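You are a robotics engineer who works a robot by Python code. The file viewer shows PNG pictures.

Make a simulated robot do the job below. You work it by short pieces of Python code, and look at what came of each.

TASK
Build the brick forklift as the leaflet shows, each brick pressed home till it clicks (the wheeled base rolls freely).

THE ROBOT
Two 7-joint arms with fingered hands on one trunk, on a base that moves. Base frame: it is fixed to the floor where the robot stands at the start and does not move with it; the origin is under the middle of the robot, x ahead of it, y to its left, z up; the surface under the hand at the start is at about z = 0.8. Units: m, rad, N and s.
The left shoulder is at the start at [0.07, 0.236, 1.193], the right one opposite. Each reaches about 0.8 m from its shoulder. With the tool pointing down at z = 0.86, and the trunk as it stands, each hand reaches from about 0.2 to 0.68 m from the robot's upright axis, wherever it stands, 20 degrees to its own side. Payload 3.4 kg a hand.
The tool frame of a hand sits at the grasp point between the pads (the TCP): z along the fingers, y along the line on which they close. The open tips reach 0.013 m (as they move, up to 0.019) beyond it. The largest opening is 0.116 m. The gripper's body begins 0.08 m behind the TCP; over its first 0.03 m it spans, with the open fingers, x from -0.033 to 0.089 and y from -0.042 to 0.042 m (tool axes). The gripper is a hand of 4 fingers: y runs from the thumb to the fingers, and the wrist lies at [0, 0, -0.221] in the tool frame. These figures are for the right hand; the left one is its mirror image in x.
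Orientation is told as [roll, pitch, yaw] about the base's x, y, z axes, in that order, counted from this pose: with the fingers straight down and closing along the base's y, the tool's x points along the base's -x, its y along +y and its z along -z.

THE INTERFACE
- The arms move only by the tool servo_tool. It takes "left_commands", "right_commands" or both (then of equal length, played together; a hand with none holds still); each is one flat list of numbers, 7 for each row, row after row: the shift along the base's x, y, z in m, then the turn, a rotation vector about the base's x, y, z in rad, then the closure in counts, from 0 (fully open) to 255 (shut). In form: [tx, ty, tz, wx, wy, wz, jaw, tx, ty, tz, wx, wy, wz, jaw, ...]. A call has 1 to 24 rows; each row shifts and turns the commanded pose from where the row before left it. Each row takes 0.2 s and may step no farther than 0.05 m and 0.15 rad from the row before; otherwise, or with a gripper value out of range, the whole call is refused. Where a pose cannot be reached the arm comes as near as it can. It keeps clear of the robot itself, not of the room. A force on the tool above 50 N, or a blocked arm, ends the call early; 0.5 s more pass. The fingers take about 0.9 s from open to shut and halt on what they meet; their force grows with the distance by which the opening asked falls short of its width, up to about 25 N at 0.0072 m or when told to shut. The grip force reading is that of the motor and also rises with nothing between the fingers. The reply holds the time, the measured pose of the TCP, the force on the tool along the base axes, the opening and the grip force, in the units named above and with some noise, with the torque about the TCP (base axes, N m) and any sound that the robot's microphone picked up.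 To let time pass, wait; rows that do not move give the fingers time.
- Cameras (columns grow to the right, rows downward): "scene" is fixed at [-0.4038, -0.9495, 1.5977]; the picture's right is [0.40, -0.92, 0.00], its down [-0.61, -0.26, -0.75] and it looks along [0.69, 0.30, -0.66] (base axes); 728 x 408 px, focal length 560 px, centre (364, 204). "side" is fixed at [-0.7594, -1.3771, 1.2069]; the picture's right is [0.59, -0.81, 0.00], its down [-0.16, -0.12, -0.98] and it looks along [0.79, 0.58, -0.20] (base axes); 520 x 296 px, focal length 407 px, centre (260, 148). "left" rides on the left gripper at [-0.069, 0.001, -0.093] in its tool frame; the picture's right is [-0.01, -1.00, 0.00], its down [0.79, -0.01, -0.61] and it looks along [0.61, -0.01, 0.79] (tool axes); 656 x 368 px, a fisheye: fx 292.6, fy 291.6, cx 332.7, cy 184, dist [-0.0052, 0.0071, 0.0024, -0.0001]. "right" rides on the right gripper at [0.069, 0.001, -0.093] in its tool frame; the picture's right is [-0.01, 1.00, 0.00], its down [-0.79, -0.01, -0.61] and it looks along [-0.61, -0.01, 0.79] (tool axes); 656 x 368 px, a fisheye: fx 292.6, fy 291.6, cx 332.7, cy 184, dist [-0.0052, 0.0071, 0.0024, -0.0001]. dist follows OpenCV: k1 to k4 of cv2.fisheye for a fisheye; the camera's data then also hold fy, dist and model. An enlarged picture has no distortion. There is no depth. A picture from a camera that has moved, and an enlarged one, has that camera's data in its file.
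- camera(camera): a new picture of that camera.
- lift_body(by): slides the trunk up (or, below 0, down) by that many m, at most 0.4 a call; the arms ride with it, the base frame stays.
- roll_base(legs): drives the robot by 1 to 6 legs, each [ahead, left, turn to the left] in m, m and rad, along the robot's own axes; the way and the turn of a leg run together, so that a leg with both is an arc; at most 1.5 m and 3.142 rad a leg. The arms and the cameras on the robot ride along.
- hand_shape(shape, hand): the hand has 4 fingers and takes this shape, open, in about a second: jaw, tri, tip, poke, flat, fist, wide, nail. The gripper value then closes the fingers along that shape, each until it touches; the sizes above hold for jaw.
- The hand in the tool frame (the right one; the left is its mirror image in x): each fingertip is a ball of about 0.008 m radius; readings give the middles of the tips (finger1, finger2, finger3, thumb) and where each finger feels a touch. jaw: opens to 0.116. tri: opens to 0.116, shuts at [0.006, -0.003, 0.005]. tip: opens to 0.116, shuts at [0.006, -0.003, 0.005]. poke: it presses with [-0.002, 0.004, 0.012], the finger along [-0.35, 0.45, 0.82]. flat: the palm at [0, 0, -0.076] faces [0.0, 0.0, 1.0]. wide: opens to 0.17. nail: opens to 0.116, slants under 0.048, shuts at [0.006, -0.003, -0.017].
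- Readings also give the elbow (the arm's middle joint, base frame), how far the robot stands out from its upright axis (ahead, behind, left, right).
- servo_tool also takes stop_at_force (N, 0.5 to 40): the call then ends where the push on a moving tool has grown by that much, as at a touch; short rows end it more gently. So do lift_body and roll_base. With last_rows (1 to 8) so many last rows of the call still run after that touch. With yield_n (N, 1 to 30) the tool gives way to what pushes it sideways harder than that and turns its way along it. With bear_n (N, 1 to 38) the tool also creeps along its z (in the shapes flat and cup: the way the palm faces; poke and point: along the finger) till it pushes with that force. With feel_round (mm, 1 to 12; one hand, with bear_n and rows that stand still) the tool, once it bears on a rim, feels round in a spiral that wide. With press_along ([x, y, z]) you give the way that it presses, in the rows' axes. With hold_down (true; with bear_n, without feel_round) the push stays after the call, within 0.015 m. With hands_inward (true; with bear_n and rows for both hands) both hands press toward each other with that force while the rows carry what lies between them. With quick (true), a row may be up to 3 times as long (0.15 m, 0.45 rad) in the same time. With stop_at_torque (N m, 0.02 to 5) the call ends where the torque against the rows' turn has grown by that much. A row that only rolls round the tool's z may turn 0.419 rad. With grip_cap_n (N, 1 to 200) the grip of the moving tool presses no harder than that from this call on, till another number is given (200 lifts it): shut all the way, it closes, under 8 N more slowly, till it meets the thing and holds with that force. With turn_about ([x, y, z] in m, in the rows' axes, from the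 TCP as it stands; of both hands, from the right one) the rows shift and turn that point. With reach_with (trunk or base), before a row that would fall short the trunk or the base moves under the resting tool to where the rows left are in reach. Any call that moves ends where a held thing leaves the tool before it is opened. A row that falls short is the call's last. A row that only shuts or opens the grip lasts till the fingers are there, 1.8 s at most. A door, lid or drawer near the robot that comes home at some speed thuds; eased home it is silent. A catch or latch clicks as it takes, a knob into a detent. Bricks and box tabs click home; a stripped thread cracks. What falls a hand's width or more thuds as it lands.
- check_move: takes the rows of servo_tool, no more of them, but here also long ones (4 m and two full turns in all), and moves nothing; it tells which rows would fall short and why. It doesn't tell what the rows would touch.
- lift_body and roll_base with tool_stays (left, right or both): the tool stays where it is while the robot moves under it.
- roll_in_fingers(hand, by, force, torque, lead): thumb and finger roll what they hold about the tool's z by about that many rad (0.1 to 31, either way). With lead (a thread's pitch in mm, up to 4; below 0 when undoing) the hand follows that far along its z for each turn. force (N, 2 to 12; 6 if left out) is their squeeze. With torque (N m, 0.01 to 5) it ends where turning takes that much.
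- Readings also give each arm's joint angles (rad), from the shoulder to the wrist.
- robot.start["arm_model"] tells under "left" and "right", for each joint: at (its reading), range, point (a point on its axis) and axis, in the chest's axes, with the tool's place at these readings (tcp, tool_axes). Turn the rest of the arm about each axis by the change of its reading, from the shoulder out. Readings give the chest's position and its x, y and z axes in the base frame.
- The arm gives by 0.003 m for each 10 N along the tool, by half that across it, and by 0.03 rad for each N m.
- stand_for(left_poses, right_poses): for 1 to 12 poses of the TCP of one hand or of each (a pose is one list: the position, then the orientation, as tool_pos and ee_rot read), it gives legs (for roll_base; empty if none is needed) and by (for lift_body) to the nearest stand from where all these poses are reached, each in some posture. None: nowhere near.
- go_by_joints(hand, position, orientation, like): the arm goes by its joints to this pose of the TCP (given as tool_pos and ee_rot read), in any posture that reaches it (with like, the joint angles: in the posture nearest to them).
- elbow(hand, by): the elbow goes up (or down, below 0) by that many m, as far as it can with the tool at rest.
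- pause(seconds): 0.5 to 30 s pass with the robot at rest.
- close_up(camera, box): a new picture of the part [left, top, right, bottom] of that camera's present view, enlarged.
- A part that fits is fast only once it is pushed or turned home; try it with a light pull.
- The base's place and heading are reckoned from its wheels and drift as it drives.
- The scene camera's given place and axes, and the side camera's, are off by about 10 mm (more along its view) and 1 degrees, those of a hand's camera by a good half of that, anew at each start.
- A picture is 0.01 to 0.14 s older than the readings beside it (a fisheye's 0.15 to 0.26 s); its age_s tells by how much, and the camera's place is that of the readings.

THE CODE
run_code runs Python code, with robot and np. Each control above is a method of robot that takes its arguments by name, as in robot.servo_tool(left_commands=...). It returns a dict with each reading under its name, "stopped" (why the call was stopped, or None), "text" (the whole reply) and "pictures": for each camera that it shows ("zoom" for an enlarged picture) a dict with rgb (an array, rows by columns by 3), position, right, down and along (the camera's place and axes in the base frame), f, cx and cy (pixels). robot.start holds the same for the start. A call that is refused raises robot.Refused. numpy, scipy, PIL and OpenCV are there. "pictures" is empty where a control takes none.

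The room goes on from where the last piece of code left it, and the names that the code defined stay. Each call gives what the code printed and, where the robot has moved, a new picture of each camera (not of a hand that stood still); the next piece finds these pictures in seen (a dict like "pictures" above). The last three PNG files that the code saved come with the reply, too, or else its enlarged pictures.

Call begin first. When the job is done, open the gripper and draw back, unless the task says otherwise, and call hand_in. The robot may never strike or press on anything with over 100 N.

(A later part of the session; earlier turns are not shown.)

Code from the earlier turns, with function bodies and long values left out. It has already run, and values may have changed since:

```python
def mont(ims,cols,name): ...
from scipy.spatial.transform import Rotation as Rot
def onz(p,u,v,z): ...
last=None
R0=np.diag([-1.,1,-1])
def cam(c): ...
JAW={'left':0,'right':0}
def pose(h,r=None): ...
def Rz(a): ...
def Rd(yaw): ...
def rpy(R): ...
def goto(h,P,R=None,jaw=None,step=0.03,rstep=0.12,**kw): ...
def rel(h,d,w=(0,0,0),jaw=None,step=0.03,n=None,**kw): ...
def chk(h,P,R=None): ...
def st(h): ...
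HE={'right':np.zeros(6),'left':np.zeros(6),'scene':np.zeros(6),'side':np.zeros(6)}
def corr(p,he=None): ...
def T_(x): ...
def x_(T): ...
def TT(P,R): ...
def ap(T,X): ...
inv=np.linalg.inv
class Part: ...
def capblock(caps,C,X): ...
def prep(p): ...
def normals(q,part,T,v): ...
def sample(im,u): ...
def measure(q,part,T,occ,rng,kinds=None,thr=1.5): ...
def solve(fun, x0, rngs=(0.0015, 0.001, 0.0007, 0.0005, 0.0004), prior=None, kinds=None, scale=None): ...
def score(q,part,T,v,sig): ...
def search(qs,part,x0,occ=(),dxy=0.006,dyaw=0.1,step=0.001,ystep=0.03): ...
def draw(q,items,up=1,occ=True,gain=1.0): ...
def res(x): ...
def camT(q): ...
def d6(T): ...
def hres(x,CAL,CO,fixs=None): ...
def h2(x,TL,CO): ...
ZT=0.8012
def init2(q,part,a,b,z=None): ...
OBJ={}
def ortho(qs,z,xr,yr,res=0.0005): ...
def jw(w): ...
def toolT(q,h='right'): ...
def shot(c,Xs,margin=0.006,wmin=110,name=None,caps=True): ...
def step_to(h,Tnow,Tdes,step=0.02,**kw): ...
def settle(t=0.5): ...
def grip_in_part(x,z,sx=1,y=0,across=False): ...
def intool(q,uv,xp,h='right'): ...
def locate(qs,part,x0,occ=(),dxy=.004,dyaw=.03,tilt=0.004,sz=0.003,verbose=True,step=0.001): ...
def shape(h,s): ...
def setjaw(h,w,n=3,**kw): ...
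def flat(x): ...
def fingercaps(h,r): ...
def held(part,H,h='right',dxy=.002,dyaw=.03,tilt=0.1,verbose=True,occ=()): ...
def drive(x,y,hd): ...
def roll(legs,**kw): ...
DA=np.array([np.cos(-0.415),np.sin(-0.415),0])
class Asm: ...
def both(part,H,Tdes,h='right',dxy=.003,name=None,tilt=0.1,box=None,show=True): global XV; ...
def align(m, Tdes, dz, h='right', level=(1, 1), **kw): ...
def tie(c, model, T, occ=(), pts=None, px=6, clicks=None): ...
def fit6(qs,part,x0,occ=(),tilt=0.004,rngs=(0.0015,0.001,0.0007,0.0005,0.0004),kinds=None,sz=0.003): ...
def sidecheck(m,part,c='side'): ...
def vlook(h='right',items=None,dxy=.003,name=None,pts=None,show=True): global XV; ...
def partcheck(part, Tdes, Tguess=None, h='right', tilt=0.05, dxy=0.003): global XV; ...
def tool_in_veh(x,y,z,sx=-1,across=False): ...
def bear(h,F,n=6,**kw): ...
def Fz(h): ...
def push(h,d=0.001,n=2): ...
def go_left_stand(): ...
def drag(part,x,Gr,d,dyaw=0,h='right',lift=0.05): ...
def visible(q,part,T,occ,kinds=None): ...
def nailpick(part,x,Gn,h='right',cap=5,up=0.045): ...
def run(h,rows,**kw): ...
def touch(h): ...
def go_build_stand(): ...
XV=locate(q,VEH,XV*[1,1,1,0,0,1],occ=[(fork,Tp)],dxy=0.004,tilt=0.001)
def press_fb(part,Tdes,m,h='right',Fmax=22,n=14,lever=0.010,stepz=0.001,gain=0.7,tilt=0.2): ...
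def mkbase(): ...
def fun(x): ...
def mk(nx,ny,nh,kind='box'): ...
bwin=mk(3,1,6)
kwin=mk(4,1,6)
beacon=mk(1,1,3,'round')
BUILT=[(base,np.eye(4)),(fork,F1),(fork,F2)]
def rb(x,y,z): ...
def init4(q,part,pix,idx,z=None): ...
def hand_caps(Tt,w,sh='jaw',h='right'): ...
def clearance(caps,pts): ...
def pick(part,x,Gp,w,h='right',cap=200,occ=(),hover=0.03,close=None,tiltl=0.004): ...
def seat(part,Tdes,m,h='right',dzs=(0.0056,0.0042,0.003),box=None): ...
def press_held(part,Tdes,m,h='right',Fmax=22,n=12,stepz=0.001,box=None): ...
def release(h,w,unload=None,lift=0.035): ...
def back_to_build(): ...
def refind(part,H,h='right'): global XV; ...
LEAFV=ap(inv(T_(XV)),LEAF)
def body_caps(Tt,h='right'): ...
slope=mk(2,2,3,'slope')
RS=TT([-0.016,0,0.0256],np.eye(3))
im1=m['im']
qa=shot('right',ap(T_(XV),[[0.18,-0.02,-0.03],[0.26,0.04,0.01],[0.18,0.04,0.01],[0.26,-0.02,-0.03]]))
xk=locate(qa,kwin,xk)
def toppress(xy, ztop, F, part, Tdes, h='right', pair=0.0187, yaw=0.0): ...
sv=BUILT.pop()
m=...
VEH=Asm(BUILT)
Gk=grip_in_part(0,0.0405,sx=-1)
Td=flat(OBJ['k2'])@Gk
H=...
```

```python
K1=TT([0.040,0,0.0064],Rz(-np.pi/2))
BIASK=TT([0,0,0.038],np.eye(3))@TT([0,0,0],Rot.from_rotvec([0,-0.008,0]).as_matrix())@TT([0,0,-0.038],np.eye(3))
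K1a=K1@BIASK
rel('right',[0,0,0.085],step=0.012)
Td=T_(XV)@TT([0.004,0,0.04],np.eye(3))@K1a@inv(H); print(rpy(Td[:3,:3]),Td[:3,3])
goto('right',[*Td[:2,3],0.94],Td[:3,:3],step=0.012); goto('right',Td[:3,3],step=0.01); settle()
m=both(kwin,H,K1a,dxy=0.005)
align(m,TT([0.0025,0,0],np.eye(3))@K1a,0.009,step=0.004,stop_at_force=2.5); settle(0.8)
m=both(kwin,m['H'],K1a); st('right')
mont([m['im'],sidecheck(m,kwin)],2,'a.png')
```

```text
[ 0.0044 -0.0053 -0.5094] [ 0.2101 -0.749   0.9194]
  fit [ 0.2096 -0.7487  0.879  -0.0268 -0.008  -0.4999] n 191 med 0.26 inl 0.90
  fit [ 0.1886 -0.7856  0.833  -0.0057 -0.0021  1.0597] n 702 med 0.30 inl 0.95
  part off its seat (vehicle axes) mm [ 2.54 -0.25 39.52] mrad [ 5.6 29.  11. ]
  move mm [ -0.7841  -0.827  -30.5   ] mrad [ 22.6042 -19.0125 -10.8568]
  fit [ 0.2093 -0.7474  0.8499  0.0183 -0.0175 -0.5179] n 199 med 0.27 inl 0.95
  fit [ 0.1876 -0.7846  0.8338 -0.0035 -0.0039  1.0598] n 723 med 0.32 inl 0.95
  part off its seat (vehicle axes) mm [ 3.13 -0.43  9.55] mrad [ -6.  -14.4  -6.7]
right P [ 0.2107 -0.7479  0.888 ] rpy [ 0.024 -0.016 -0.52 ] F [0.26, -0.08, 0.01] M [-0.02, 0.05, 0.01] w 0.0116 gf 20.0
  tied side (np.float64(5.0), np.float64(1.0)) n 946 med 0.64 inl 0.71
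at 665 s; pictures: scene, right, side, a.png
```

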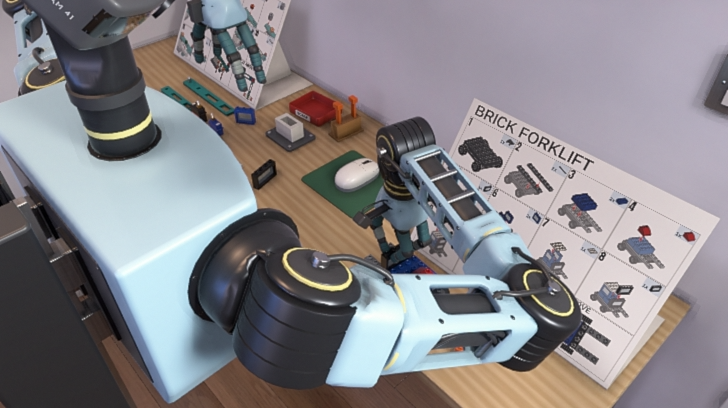

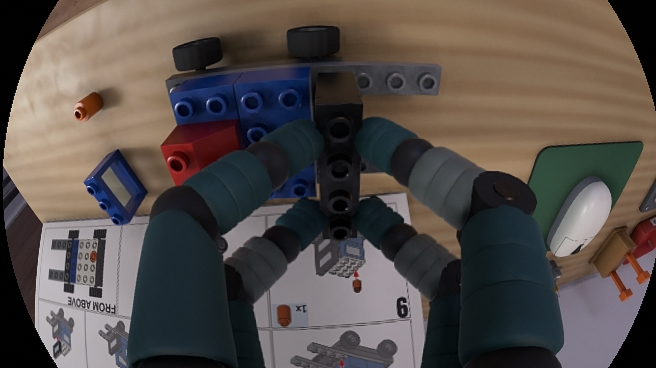

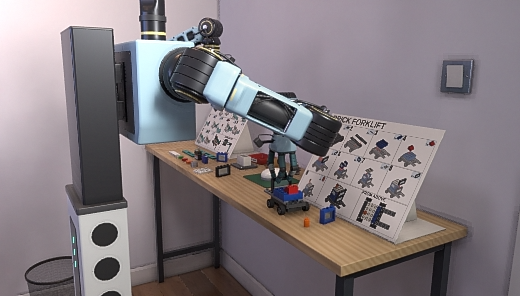

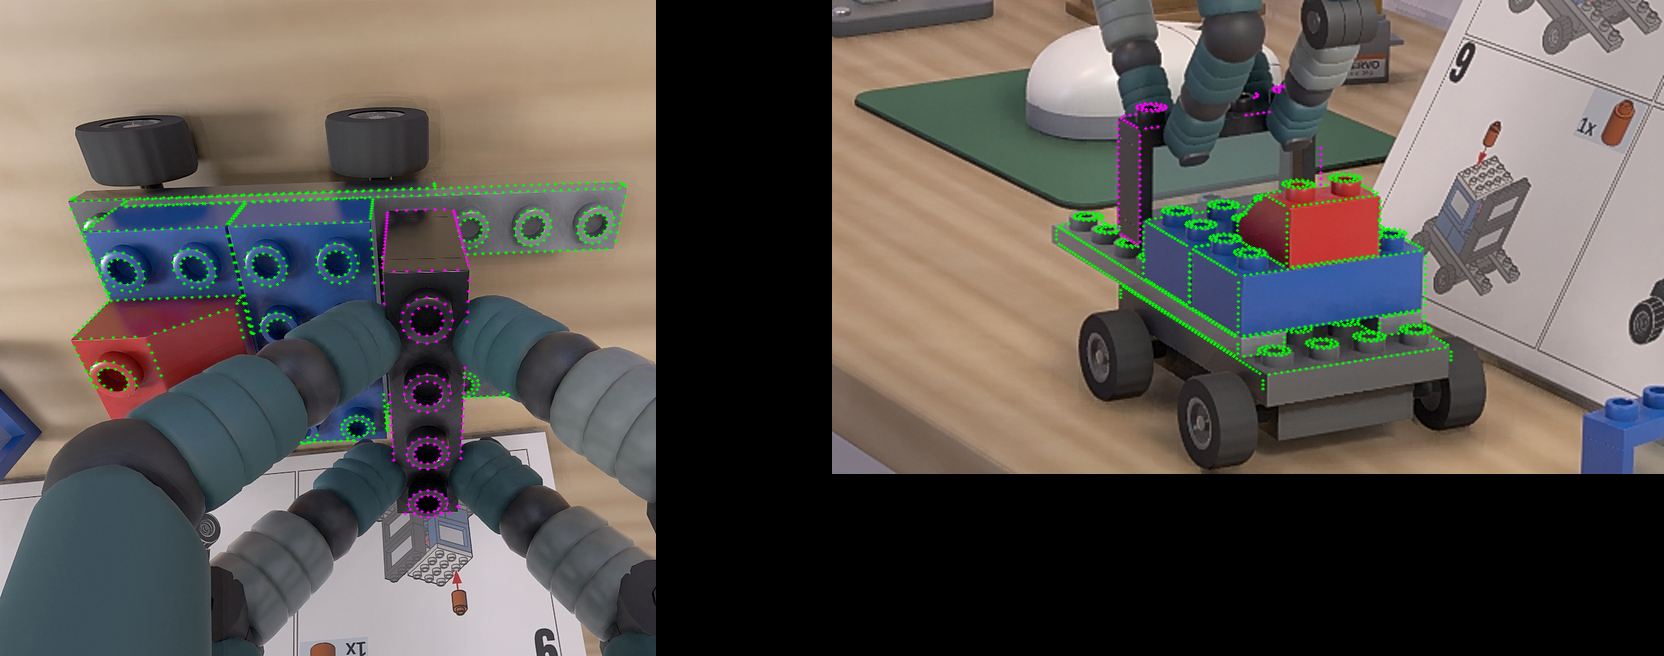

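```python
def tie(c,model,T,occ=(),pts=None,px=8):
    q=shot(c,ap(T,model.X) if pts is None else pts,wmin=110); q['cache']={}
    v=visible(q,model,T,occ); best=None
    for du in np.arange(-px,px+.1,1):
        for dv in np.arange(-px,px+.1,1):
            q2=dict(q,cx=q['cx']+du,cy=q['cy']+dv); s=score(q2,model,T,v,1.0)
            if best is None or s>best[0]: best=(s,du,dv)
    ctr=T[:3,3]
    def mk_(x):
        q2=corr(q,np.r_[x[:3],0,0,0]); Rr=Rz(x[3]); q2['position']=ctr+Rr@(q2['position']-ctr)
        for k in('right','down','along'): q2[k]=Rr@q2[k]
        return q2
    x,i=solve(lambda x:[(mk_(x),model,T,list(occ))],[best[2]/q['f'],-best[1]/q['f'],0,0],rngs=(0.001,0.0008,0.0008),prior=lambda x:np.r_[x[2]/0.01,x[3]/0.02])
    q2=mk_(x); r0=q['raw0']; C=np.stack([r0['right'],r0['down'],r0['along']],1); U,_,Vt=np.linalg.svd(C); C=U@Vt
    HE[c]=np.r_[Rot.from_matrix(C.T@np.stack([q2['right'],q2['down'],q2['along']],1)).as_rotvec(),C.T@(q2['position']-r0['position'])]
    print('  tied',c,'n',i['n'],'med %.2f inl %.2f'%(i['med'],i['inl']))
    return q2
align(m,TT([0.0012,0,0],np.eye(3))@K1a,0.0075,step=0.002); settle(0.8)
m=both(kwin,m['H'],K1a); print(x_(inv(m['H'])))
align(m,TT([0.0003,0,0],np.eye(3))@K1a,0.0065,step=0.002); settle(0.8)
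m=both(kwin,m['H'],K1a); print(x_(inv(m['H']))); st('right')
mont([m['im'],sidecheck(m,kwin)],2,'a.png')
```

```text
move mm [-0.8259 -1.0921 -2.0569] mrad [-9.6499 12.2351  6.6921]
  fit [ 0.2083 -0.7489  0.8479  0.0057 -0.0111 -0.5095] n 199 med 0.26 inl 0.93
  fit [ 0.1883 -0.7851  0.8342 -0.0039 -0.0013  1.0613] n 715 med 0.32 inl 0.95
  part off its seat (vehicle axes) mm [1.43 0.5  7.23] mrad [ 0.8 -4.4  0.1]
[ 0.0008  0.0002  0.039   3.1295 -0.001  -3.1404]
  move mm [-0.0492 -1.0655 -0.7313] mrad [-4.2565  1.4743 -0.0788]
  fit [ 0.2069 -0.7508  0.8478 -0.0009 -0.005  -0.5104] n 199 med 0.23 inl 0.92
  fit [ 0.1864 -0.786   0.8349 -0.0044 -0.0015  1.0592] n 731 med 0.31 inl 0.95
  part off its seat (vehicle axes) mm [ 0.73 -0.45  6.45] mrad [7.5 2.4 1.2]
[ 0.0008  0.0002  0.039   3.1308 -0.0009 -3.1416]
right P [ 0.2099 -0.7514  0.886 ] rpy [ 0.008 -0.002 -0.511] F [-0.18, 0.27, -0.05] M [0.0, 0.05, -0.03] w 0.0116 gf 19.8
  tied side n 953 med 0.54 inl 0.78
at 668 s; pictures: scene, right, side, a.png
```

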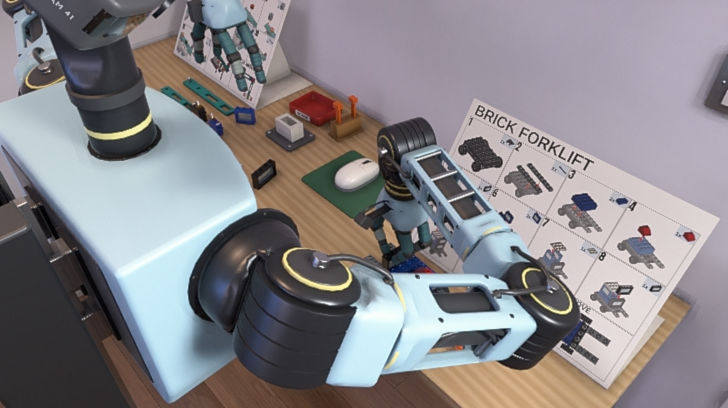

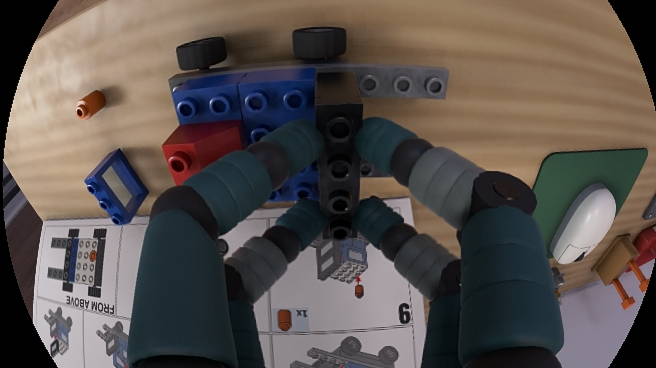

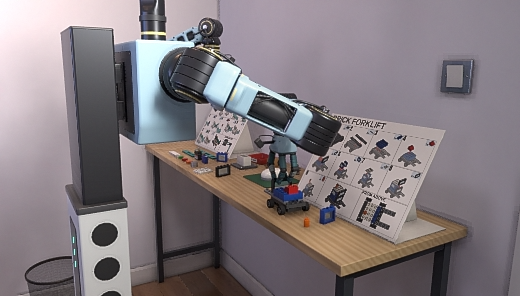

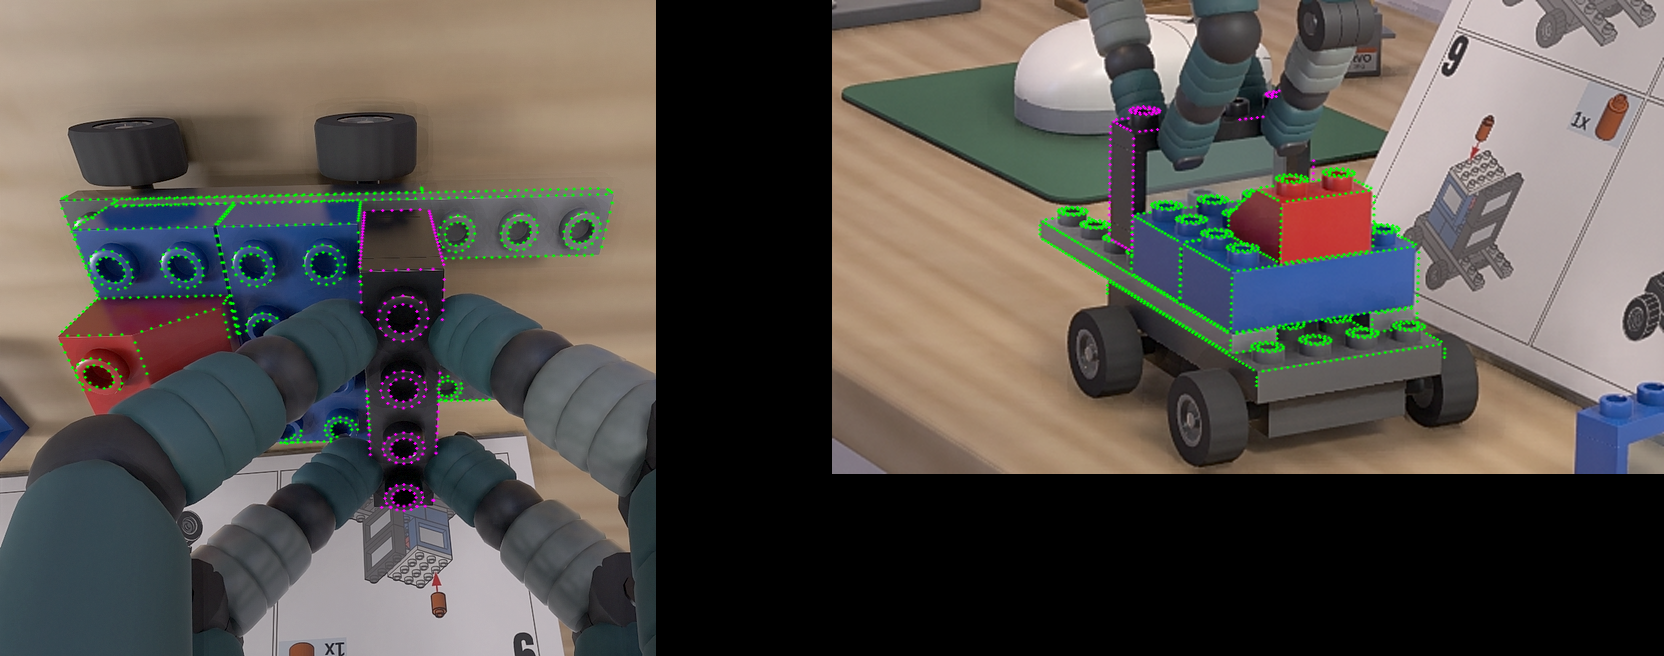

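```python
def press_held(part,Tdes,m,h='right',Fmax=22,n=12,stepz=0.001,box=None):
    c=False
    for k in range(n):
        r=run(h,[[0,0,-stepz/2,0,0,0,JAW[h]]]*2+[[0,0,0,0,0,0,JAW[h]]]*4); c='click' in r['text'].lower()
        print(' F',np.round(last[h+'_mean force'],1),'w',last[h+'_gripper_width'],end='')
        m=both(part,m['H'],Tdes,h=h,show=False,box=box); print('      tool in part',x_(inv(m['H'])),'veh',XV)
        if c or r['stopped'] or Fz(h)>Fmax or np.abs(m['e'][3:5]).max()>0.12 or np.abs(m['e'][:2]).max()>0.0015 or abs(XV[4])>0.015: break
    return m,c
m=seat(kwin,TT([0.0001,-0.0001,0],np.eye(3))@K1,m,dzs=(0.0055,0.0044,0.0032))
c=False
if np.abs(m['e'][:2]).max()<0.0008: m,c=press_held(kwin,K1,m,Fmax=10,stepz=0.0008)
touch('right')
mont([m['im'],sidecheck(m,kwin)],2,'a.png')
```

```text
move mm [-0.8702 -0.2311 -0.9505] mrad [ 0.0049 -0.0023 -1.1656]
  part off its seat (vehicle axes) mm [-0.2  -0.04  5.3 ] mrad [-5.6 -7.1 -3.8]
   F [-0.2 -0.1  0.1]
  move mm [ 0.0704  0.202  -0.8956] mrad [-0.0351 -0.0096  3.82  ]
  part off its seat (vehicle axes) mm [0.69 0.36 4.9 ] mrad [ -9.3 -10.4  -3.5]
   F [-0.1 -0.  -0. ]
  move mm [-0.0174 -0.7763 -1.7053] mrad [-0.0382 -0.0123  3.4831]
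  part off its seat (vehicle axes) mm [0.02 0.13 3.11] mrad [ -2.7 -12.   -1.4]
   F [-0.6  0.2  2.8]
 F [-0.7  0.5  3.6] w 0.0119  part off its seat (vehicle axes) mm [0.14 0.01 3.  ] mrad [ -2.3 -13.   -0.8]
      tool in part [ 0.0009  0.0005  0.0386 -3.1367 -0.0046 -3.1366] veh [ 0.187  -0.7863  0.8351 -0.0049 -0.0009  1.0654]
 F [-1.6  0.8  4.6] w 0.0119  part off its seat (vehicle axes) mm [0.09 0.05 2.51] mrad [  8.  -28.7  -2.4]
      tool in part [ 0.001   0.0005  0.0385  3.1415  0.0042 -3.1356] veh [ 0.1878 -0.7875  0.8337 -0.0057  0.0195  1.0645]
  touch [[0.0191, 0.0083, 0.0055], [-0.019, 0.0084, 0.0039], [-0.0192, -0.0078, 0.0043], [0.0182, -0.0085, 0.0045]]
  tied side n 949 med 0.50 inl 0.82
at 675 s; pictures: scene, right, side, a.png
```

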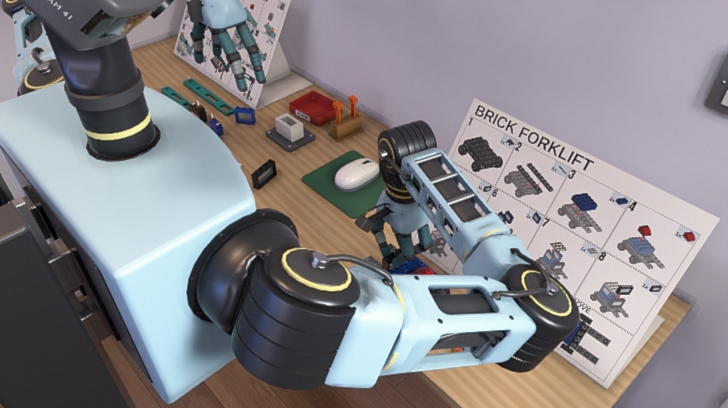

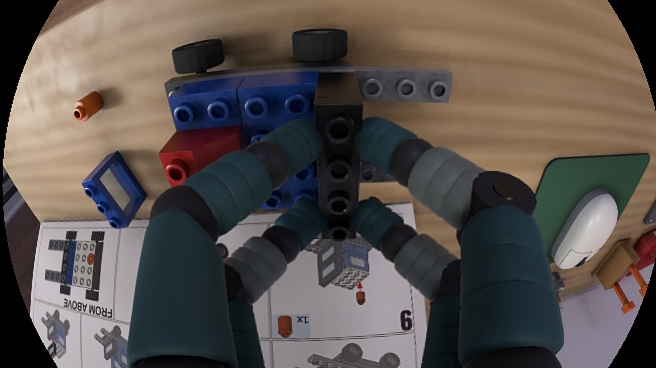

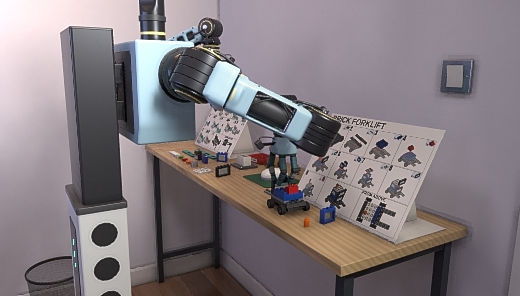

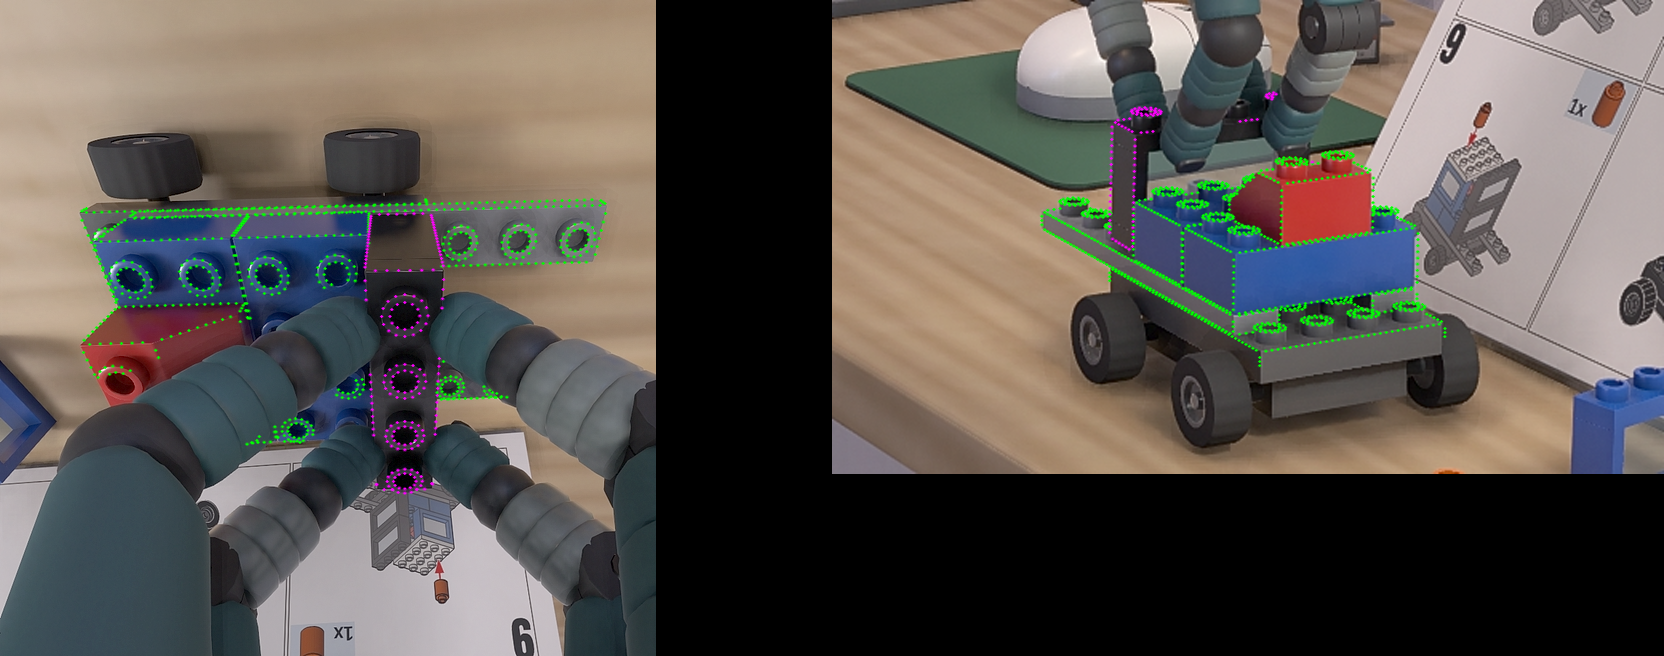

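```python
def both(part,H,Tdes,h='right',dxy=.003,name=None,tilt=0.1,box=None,show=True):
    global XV
    Tt=TT(*pose(h)); pts=np.r_[ap(T_(XV),VEH.X if box is None else box),ap(Tt@H,part.X)]
    q=shot(h,pts,margin=0.003); Tt=toolT(q,h)
    xp=locate(q,part,x_(Tt@H),tilt=tilt,dxy=.002,dyaw=.015,verbose=show); Tp=T_(xp)
    tipped=abs(XV[4])>0.01
    XV=locate(q,VEH,XV*[1,1,1,0,tipped,1],occ=[(part,Tp)],dxy=dxy,dyaw=.015,tilt=np.array([0.002,0.05 if tipped else 0.002]),verbose=show)
    Tv=T_(XV); e=d6(inv(Tdes)@inv(Tv)@Tp); e=np.r_[Tdes[:3,:3]@e[:3],Tdes[:3,:3]@e[3:]]
    print('  part off its seat (vehicle axes) mm',(e[:3]*1000).round(2),'mrad',(e[3:]*1000).round(1))
    im=draw(q,[(VEH,Tv),(part,Tp)],gain=1.4)
    if name: mont([im],1,name)
    return dict(q=q,Tt=Tt,Tp=Tp,Tv=Tv,H=inv(Tt)@Tp,e=e,im=im)
for k in range(7):
    m,c=press_held(kwin,K1,m,Fmax=10,stepz=0.0007,n=1)
    if c or abs(XV[4])>0.07 or Fz('right')>10: break
touch('right')
mont([m['im'],sidecheck(m,kwin)],2,'a.png')
```

```text
F [-1.1  0.7  4.9] w 0.0119  part off its seat (vehicle axes) mm [0.14 0.09 1.69] mrad [  4.2 -28.5  -1.1]
      tool in part [ 0.001   0.0004  0.0385 -3.1414  0.0008 -3.1378] veh [ 0.1872 -0.7868  0.8345 -0.0043  0.0204  1.0656]
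 F [-0.4  0.4  4.8] w 0.0119  part off its seat (vehicle axes) mm [0.18 0.   0.88] mrad [ -5.5 -27.7  -1.9]
      tool in part [ 0.0009  0.0005  0.0385 -3.141  -0.0073 -3.1376] veh [ 0.1875 -0.7867  0.8338 -0.0041  0.0182  1.0683]
 F [-0.8  0.5  4.3] w 0.0119  part off its seat (vehicle axes) mm [ 0.13 -0.    0.83] mrad [ -6.1 -27.3  -2.3]
      tool in part [ 0.0009  0.0004  0.0385  3.1404 -0.0079 -3.138 ] veh [ 0.1877 -0.7865  0.8339 -0.004   0.0196  1.0691]
 F [-1.7  1.2  5.5] w 0.0119  part off its seat (vehicle axes) mm [ 0.12 -0.04  0.27] mrad [ -0.6 -25.3  -2.7]
      tool in part [ 0.001   0.0004  0.0385  3.1369 -0.0034 -3.1373] veh [ 0.1875 -0.7868  0.834  -0.0038  0.0214  1.0686]
 F [-1.2  0.8  6.3] w 0.0119  part off its seat (vehicle axes) mm [0.03 0.03 0.26] mrad [ -1.3 -22.4  -2.9]
      tool in part [ 0.001   0.0004  0.0384  3.1307 -0.0033 -3.1373] veh [ 0.1874 -0.7851  0.835  -0.0051  0.0233  1.0658]
  > heard: click
 F [-1.1  0.4  6.3] w 0.0119  part off its seat (vehicle axes) mm [0.11 0.   0.22] mrad [ -1.2 -21.2  -1.9]
      tool in part [ 0.001   0.0004  0.0384  3.1325 -0.0032 -3.1386] veh [ 0.1874 -0.785   0.8349 -0.005   0.0203  1.0662]
  touch [[0.0196, 0.0084, 0.0037], [-0.0188, 0.0078, 0.004], [-0.0191, -0.0082, 0.0041], [0.0174, -0.0087, 0.0039]]
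  tied side n 949 med 0.53 inl 0.81
at 683 s; pictures: scene, side, a.png
```

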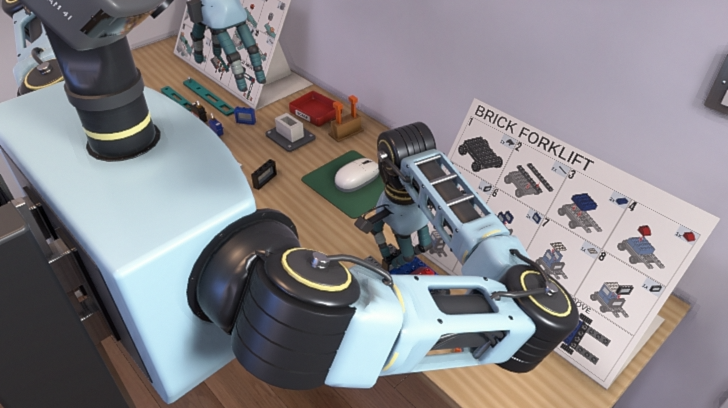

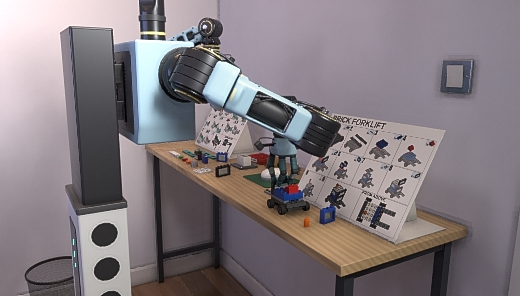

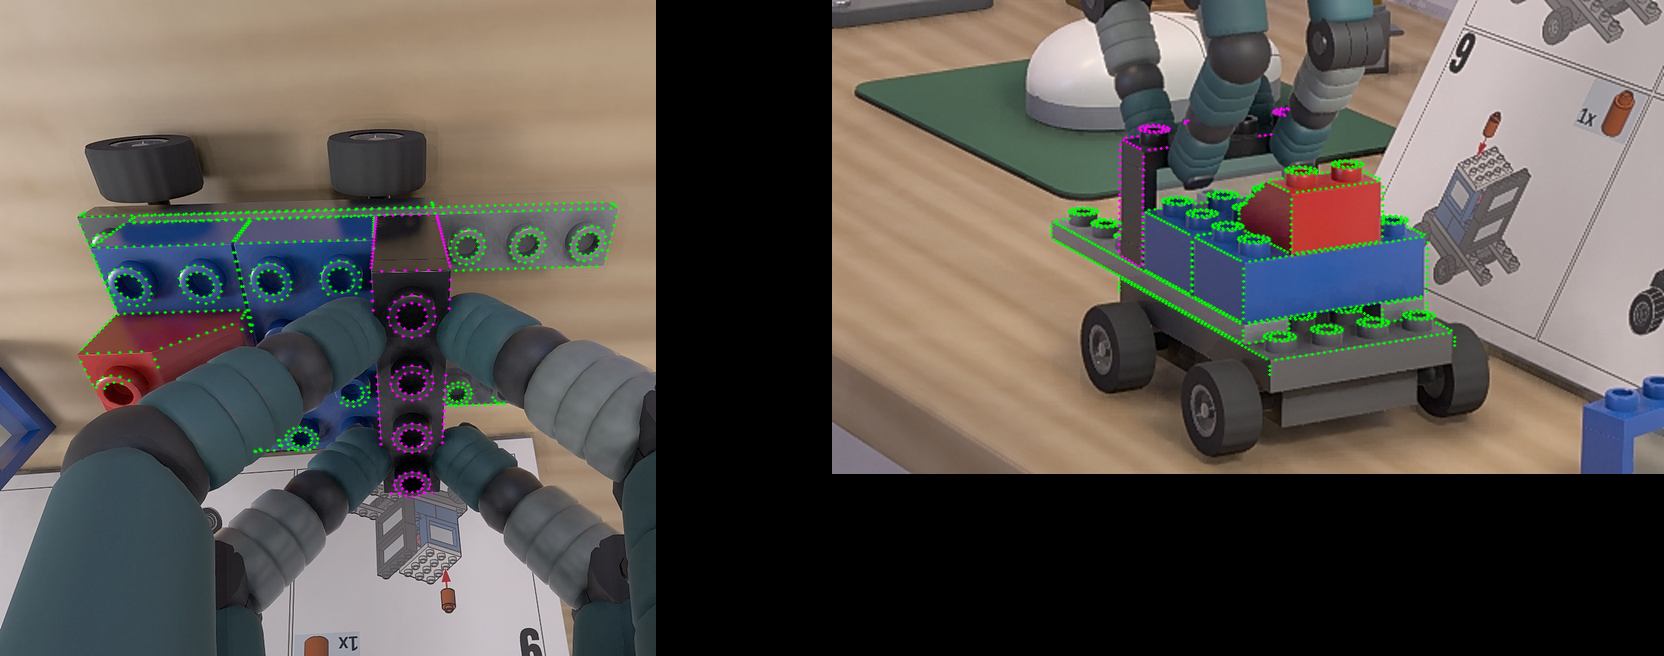

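```python
m,c=press_held(kwin,K1,m,Fmax=10,stepz=0.001,n=1)
m,c=press_held(kwin,K1,m,Fmax=10,stepz=0.001,n=1)
rel('right',[0,0,(Fz('right')-2)*0.00045],n=6); settle(0.8); st('right')
m=both(kwin,m['H'],K1,show=False); print(XV)
release('right',0.026,unload=0.0008); setjaw('right',0.07)
m=partcheck(kwin,K1); print(XV); im1=m['im']
Td=T_(XV)@tool_in_veh(0.04,0,0.085); goto('right',Td[:3,3],Td[:3,:3]); settle()
m=partcheck(kwin,K1); print(XV)
mont([im1,m['im']],2,'a.png')
```

```text
F [-1.   0.6  9.4] w 0.012  part off its seat (vehicle axes) mm [ 0.1  -0.06  0.12] mrad [ -1.1 -18.2  -2.4]
      tool in part [ 0.0009  0.0004  0.0383  3.1221 -0.0029 -3.1382] veh [ 0.1871 -0.7856  0.8351 -0.0052  0.0282  1.0662]
 F [-0.9  0.7 11.2] w 0.012  part off its seat (vehicle axes) mm [ 0.08 -0.04  0.1 ] mrad [ -1.1 -15.3  -0.6]
      tool in part [ 0.0009  0.0003  0.0381  3.1118 -0.0025 -3.1398] veh [ 0.1874 -0.7855  0.8347 -0.0049  0.0363  1.0663]
right P [ 0.2082 -0.7523  0.8789] rpy [ 0.009 -0.001 -0.503] F [-0.59, 0.69, 2.08] M [0.06, 0.05, -0.01] w 0.0119 gf 19.8
  part off its seat (vehicle axes) mm [ 0.1  -0.03  0.04] mrad [-1.1 -4.1 -1.5]
[ 0.1877 -0.7876  0.8338 -0.0057  0.0005  1.0678]
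  unloaded [-1.4  0.3  2. ]
  touch None
  off its seat mm [ 0.15 -0.09  0.06] mrad [-3.2 -5.  -0.6] | n 1016 233 inl 0.95 0.94
[ 0.187  -0.7872  0.8338 -0.0038 -0.0011  1.0664]
  off its seat mm [ 0.39 -0.01 -0.49] mrad [-1.4 -6.7  0.6] | n 713 206 inl 0.93 0.98
[ 0.187  -0.7861  0.8334 -0.0027 -0.0029  1.0659]
at 700 s; pictures: scene, right, side, a.png
```

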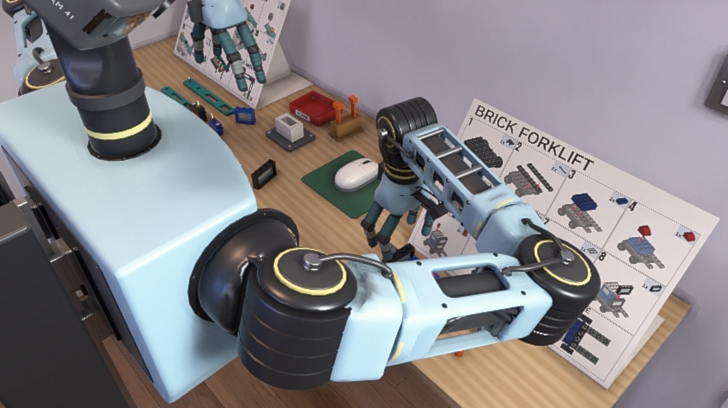

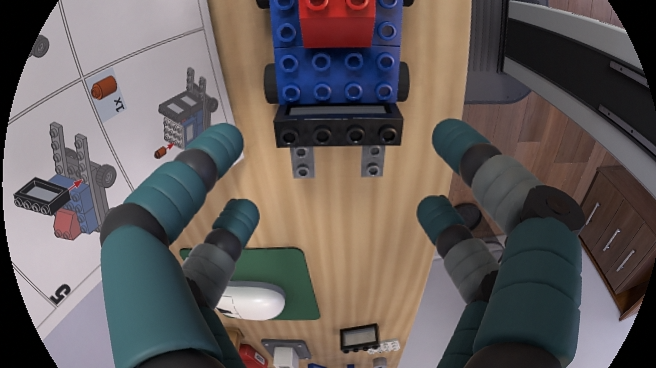

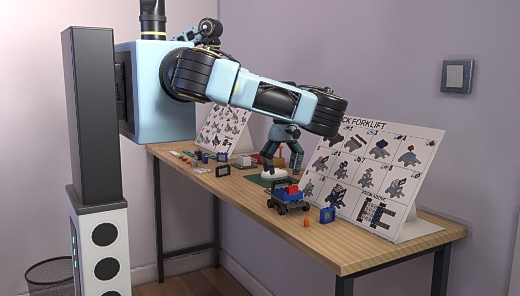

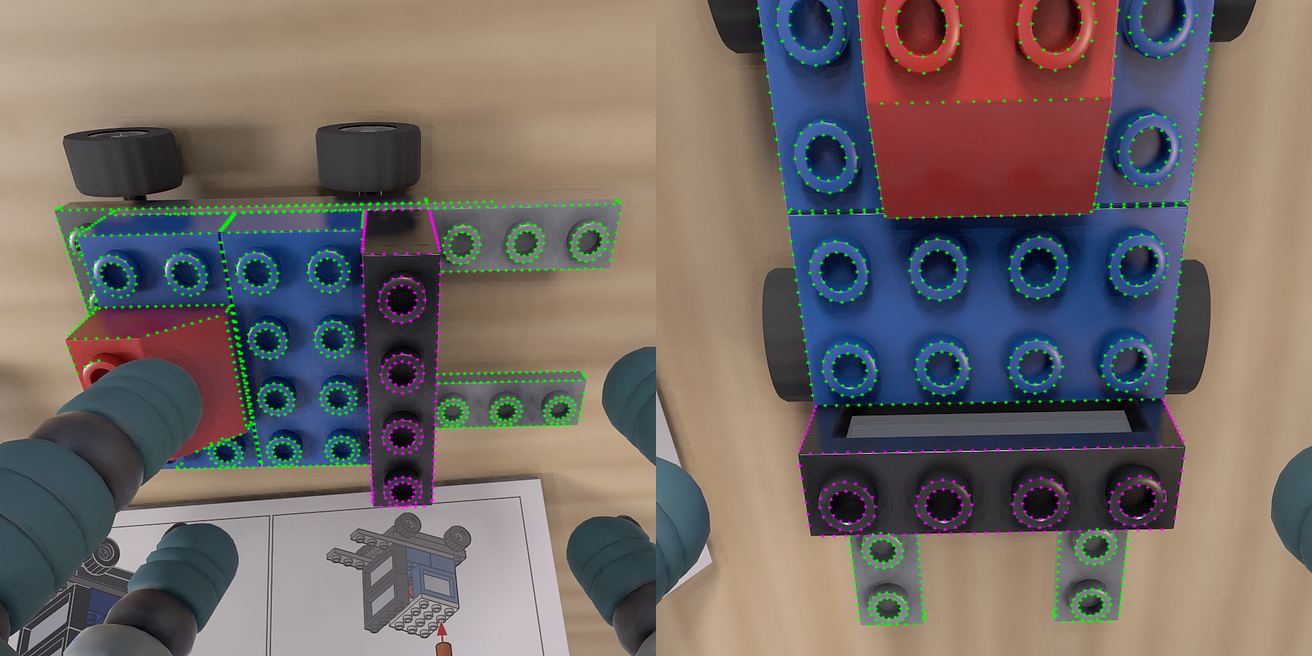

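```python
BUILT.append((kwin,K1)); VEH=Asm(BUILT)
Td=T_(XV)@tool_in_veh(-0.125,0.0,0.095); R=Rd(-0.1); print(chk('right',Td[:3,3],R).split('\n')[0])
rel('right',[0,0,0.012]); goto('right',Td[:3,3],R); settle()
qa=shot('right',ap(T_(XV),[[-0.18,-0.07,-0.03],[-0.09,0.0,0.01],[-0.18,0.0,0.01],[-0.09,-0.07,-0.03]]),name='a.png')
pr=corr(dict(cam('right'),cam='right'))
```

```text
every row is in reach
at 704 s; pictures: scene, right, side, a.png
```

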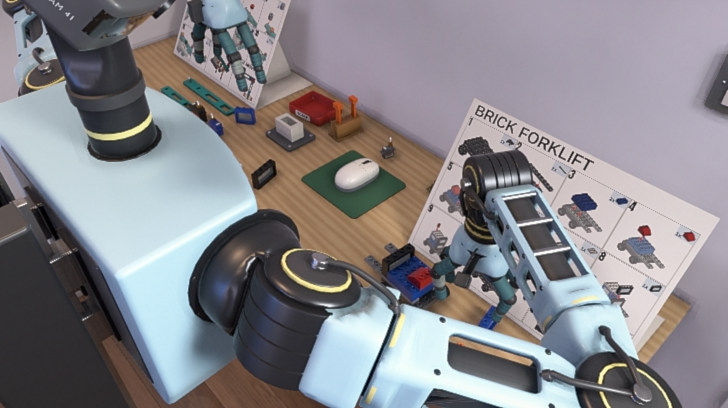

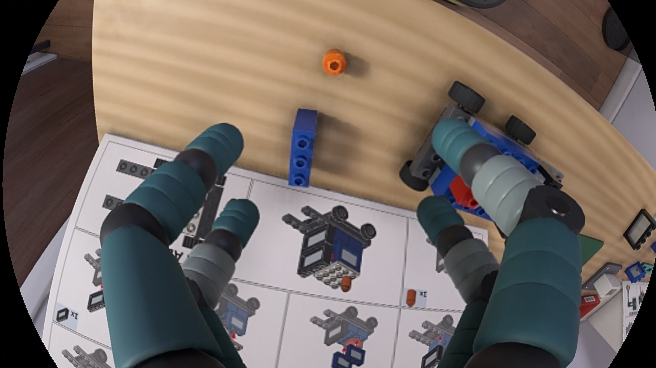

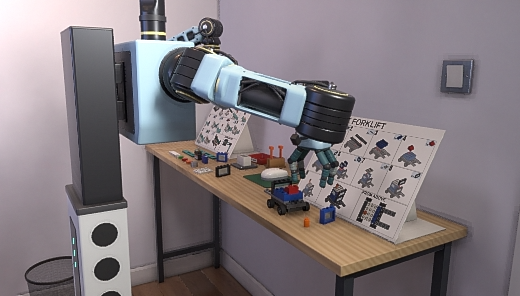

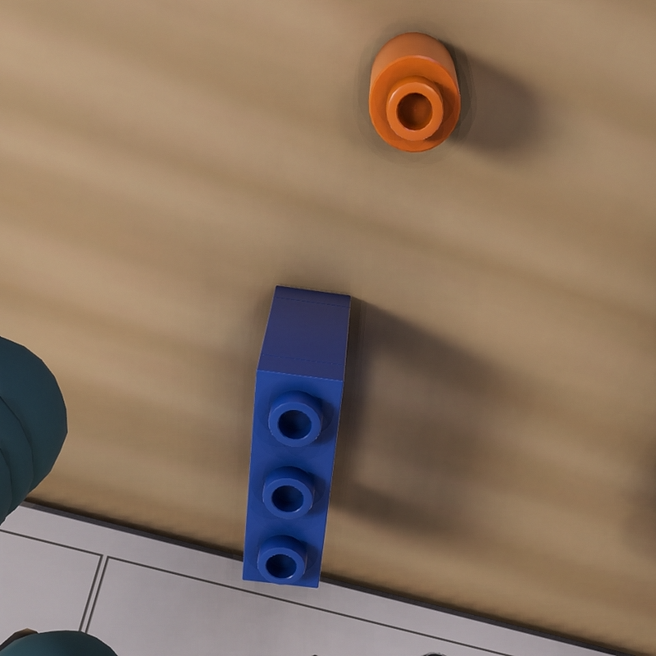

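```python
x=init4(qa,bwin,[(294,425),(281,566)],[0,2]); x=locate(qa,bwin,x); OBJ['w2']=x
xo=np.r_[onz(qa,414,110,ZT+.0233)[:2],ZT,0,0,0]; xo=locate(qa,beacon,xo,dyaw=0,tilt=0.001,sz=0.0005); OBJ['beacon_v']=inv(T_(XV))@flat(xo)
im0=draw(qa,[(bwin,T_(x)),(beacon,T_(xo))],gain=1.2)
Gw=grip_in_part(0,0.0405,sx=-1); Td=flat(x)@Gw; LW=ap(T_(XV),LEAFV)
cl=clearance(hand_caps(Td,0.028)+body_caps(Td),LW); cv_=clearance(hand_caps(Td,0.028),ap(T_(XV),VEH.X)); print(rpy(Td[:3,:3]),cl,cv_)
if min(cl.min(),cv_.min())>6:
    goto('right',[*Td[:2,3],0.92],Td[:3,:3],jaw=jw(0.028))
    H=pick(bwin,OBJ['w2'],Gw,0.028,cap=20)
    if H is not None:
        rel('right',[0,0,0.010],n=5); settle(1); st('right'); touch('right')
        H,q=held(bwin,H); mont([im0,draw(q,[(bwin,toolT(q)@H)],gain=1.4)],2,'a.png')
```

```text
fit [ 0.1651 -0.9247  0.801   0.0037 -0.0015 -0.2668] n 193 med 0.22 inl 0.95
  fit [ 0.1042 -0.8935  0.8012  0.0001  0.      0.2021] n 63 med 0.23 inl 0.89
[ 0.      0.     -0.2668] [ 69.   93.7  37.3  62.2  31.   47.2  62.6  78.7  74.5 155.6] [ 44.   42.   44.7  42.7  99.6 134.5 101.1 132.1]
  fit [ 0.1652 -0.9252  0.8016 -0.0007 -0.0004 -0.2649] n 186 med 0.26 inl 0.91
  move mm [ -0.9634  -1.4315 -25.1637] mrad [-0.2583  2.7754 -0.8419]
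  fit [ 0.1667 -0.9255  0.8011  0.0006 -0.0029 -0.2658] n 184 med 0.36 inl 0.89
  move mm [ 0.4574 -0.1893 -4.588 ] mrad [ 0.204   2.8874 -1.2788]
  fit [ 0.165  -0.9246  0.8011  0.0011 -0.0058 -0.2671] n 184 med 0.27 inl 0.89
  tool in part [ 0.0005 -0.0008  0.041  -3.1376 -0.0116  3.137 ]
right P [ 0.1664 -0.9266  0.8421] rpy [-0.004  0.006 -0.274] F [0.2, -0.39, -0.28] M [-0.01, 0.01, 0.04] w 0.01 gf 20.2
  touch [[0.0191, 0.0093, 0.0046], [-0.0191, 0.0091, 0.0036], [-0.019, -0.0069, 0.0034], [0.018, -0.0054, 0.0043]]
  fit [ 0.1648 -0.9257  0.8019 -0.0269 -0.0078 -0.2849] n 144 med 0.21 inl 0.92
  tool in part [ 0.0006 -0.0008  0.0402  3.1174 -0.013  -3.128 ]
right P [ 0.1659 -0.9274  0.851 ] rpy [-0.004  0.006 -0.274] F [-0.08, -0.08, -0.05] M [0.02, 0.02, 0.0] w 0.0101 gf 20.1
  touch [[0.0185, 0.0087, 0.0049], [-0.0198, 0.0091, 0.0038], [-0.0193, -0.0069, 0.0039], [0.0176, -0.0067, 0.0049]]
  fit [ 0.1644 -0.9263  0.8116 -0.0269 -0.0055 -0.2815] n 147 med 0.29 inl 0.92
  in hand [1.5268 2.7064 2.6768] mrad; tool in part [ 0.0006 -0.0008  0.0401  3.1189 -0.0103 -3.1307]
at 716 s; pictures: scene, right, side, a.png
```

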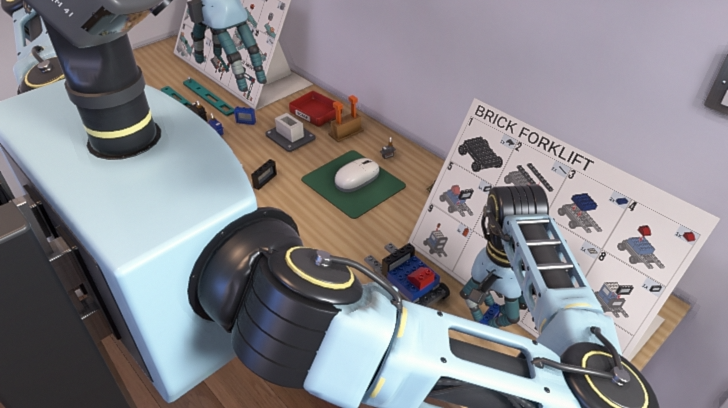

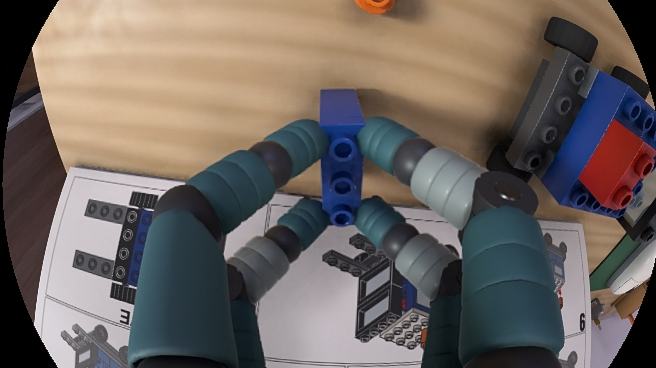

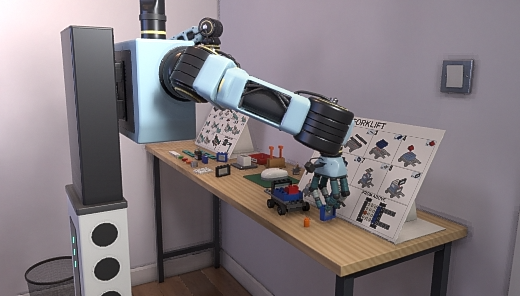

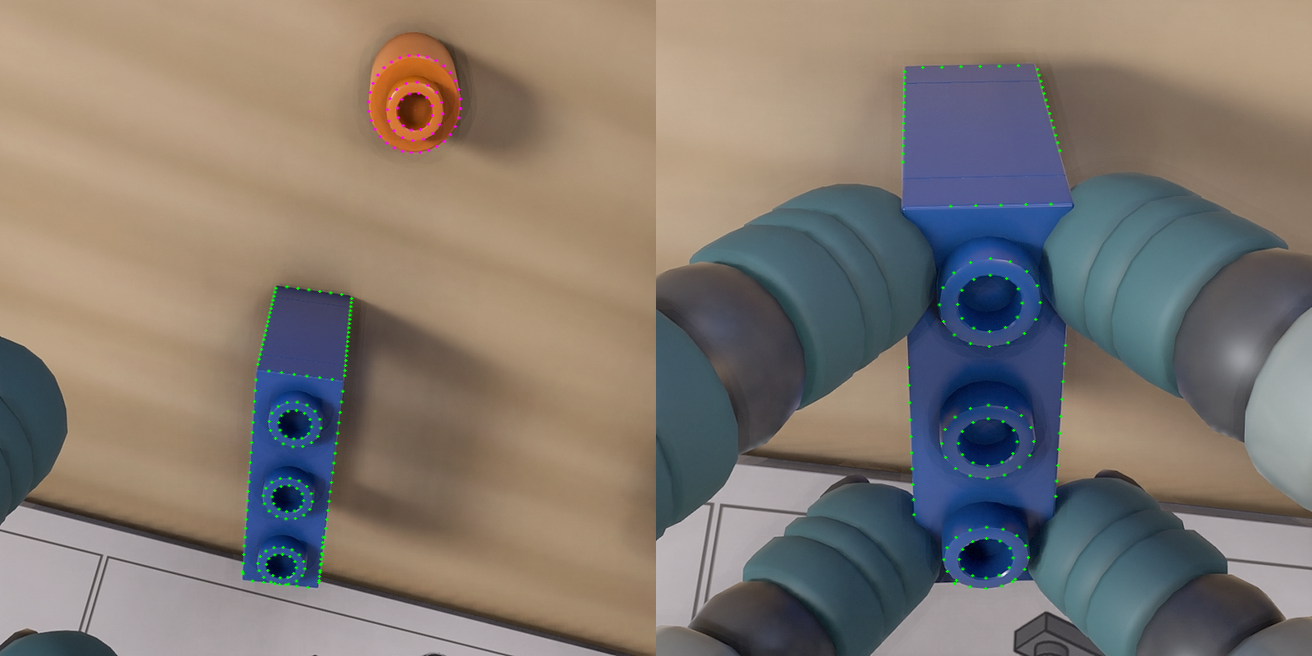

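```python
W1=TT([-0.008,-0.024,0.0256],np.eye(3)); W2=TT([-0.008,0.024,0.0256],np.eye(3))
rel('right',np.array([0,0,0.105])-DA*0.02,step=0.012)
Td=T_(XV)@TT([0,-0.002,0.034],np.eye(3))@W1@inv(H); print(rpy(Td[:3,:3]),Td[:3,3],clearance(hand_caps(Td,0.028)+body_caps(Td),LW))
goto('right',None,Td[:3,:3]); goto('right',[*Td[:2,3],0.956],step=0.012); goto('right',Td[:3,3],step=0.01); settle()
m=both(bwin,H,W1,dxy=0.004)
align(m,TT([0,-0.002,0],np.eye(3))@W1,0.009,step=0.004,stop_at_force=2.5); settle(0.8)
m=both(bwin,m['H'],W1); st('right'); print(x_(inv(m['H'])))
mont([m['im'],sidecheck(m,bwin)],2,'a.png')
```

```text
[0.02   0.0075 1.0768] [ 0.2065 -0.8057  0.9331] [130.  176.2 128.  174.2  86.1  84.1  88.1  86.1 132.8 155.3]
  fit [ 0.2049 -0.8063  0.8929  0.017  -0.0117  1.0707] n 140 med 0.15 inl 0.98
  fit [ 0.1881 -0.7856  0.8334 -0.0042 -0.0044  1.0654] n 547 med 0.34 inl 0.91
  part off its seat (vehicle axes) mm [-1.67 -0.96 33.81] mrad [21.2 -7.3  5.4]
  move mm [  1.2663   1.6574 -24.7901] mrad [-16.5924 -15.0305  -5.4784]
  fit [ 0.2078 -0.805   0.8677  0.0047 -0.0053  1.0728] n 135 med 0.20 inl 0.99
  fit [ 0.1889 -0.7857  0.8329 -0.0035 -0.0033  1.0672] n 549 med 0.30 inl 0.90
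  part off its seat (vehicle axes) mm [ 0.39 -2.02  9.13] mrad [ 8.1 -2.   5.6]
right P [ 0.2077 -0.8054  0.9087] rpy [0.002 0.012 1.074] F [-0.11, 0.0, -0.2] M [0.02, 0.02, -0.01] w 0.0102 gf 20.2
[ 0.0008 -0.      0.0398 -3.1398 -0.0167 -3.1359]
  tied side n 1156 med 0.45 inl 0.82
at 729 s; pictures: scene, right, side, a.png
```

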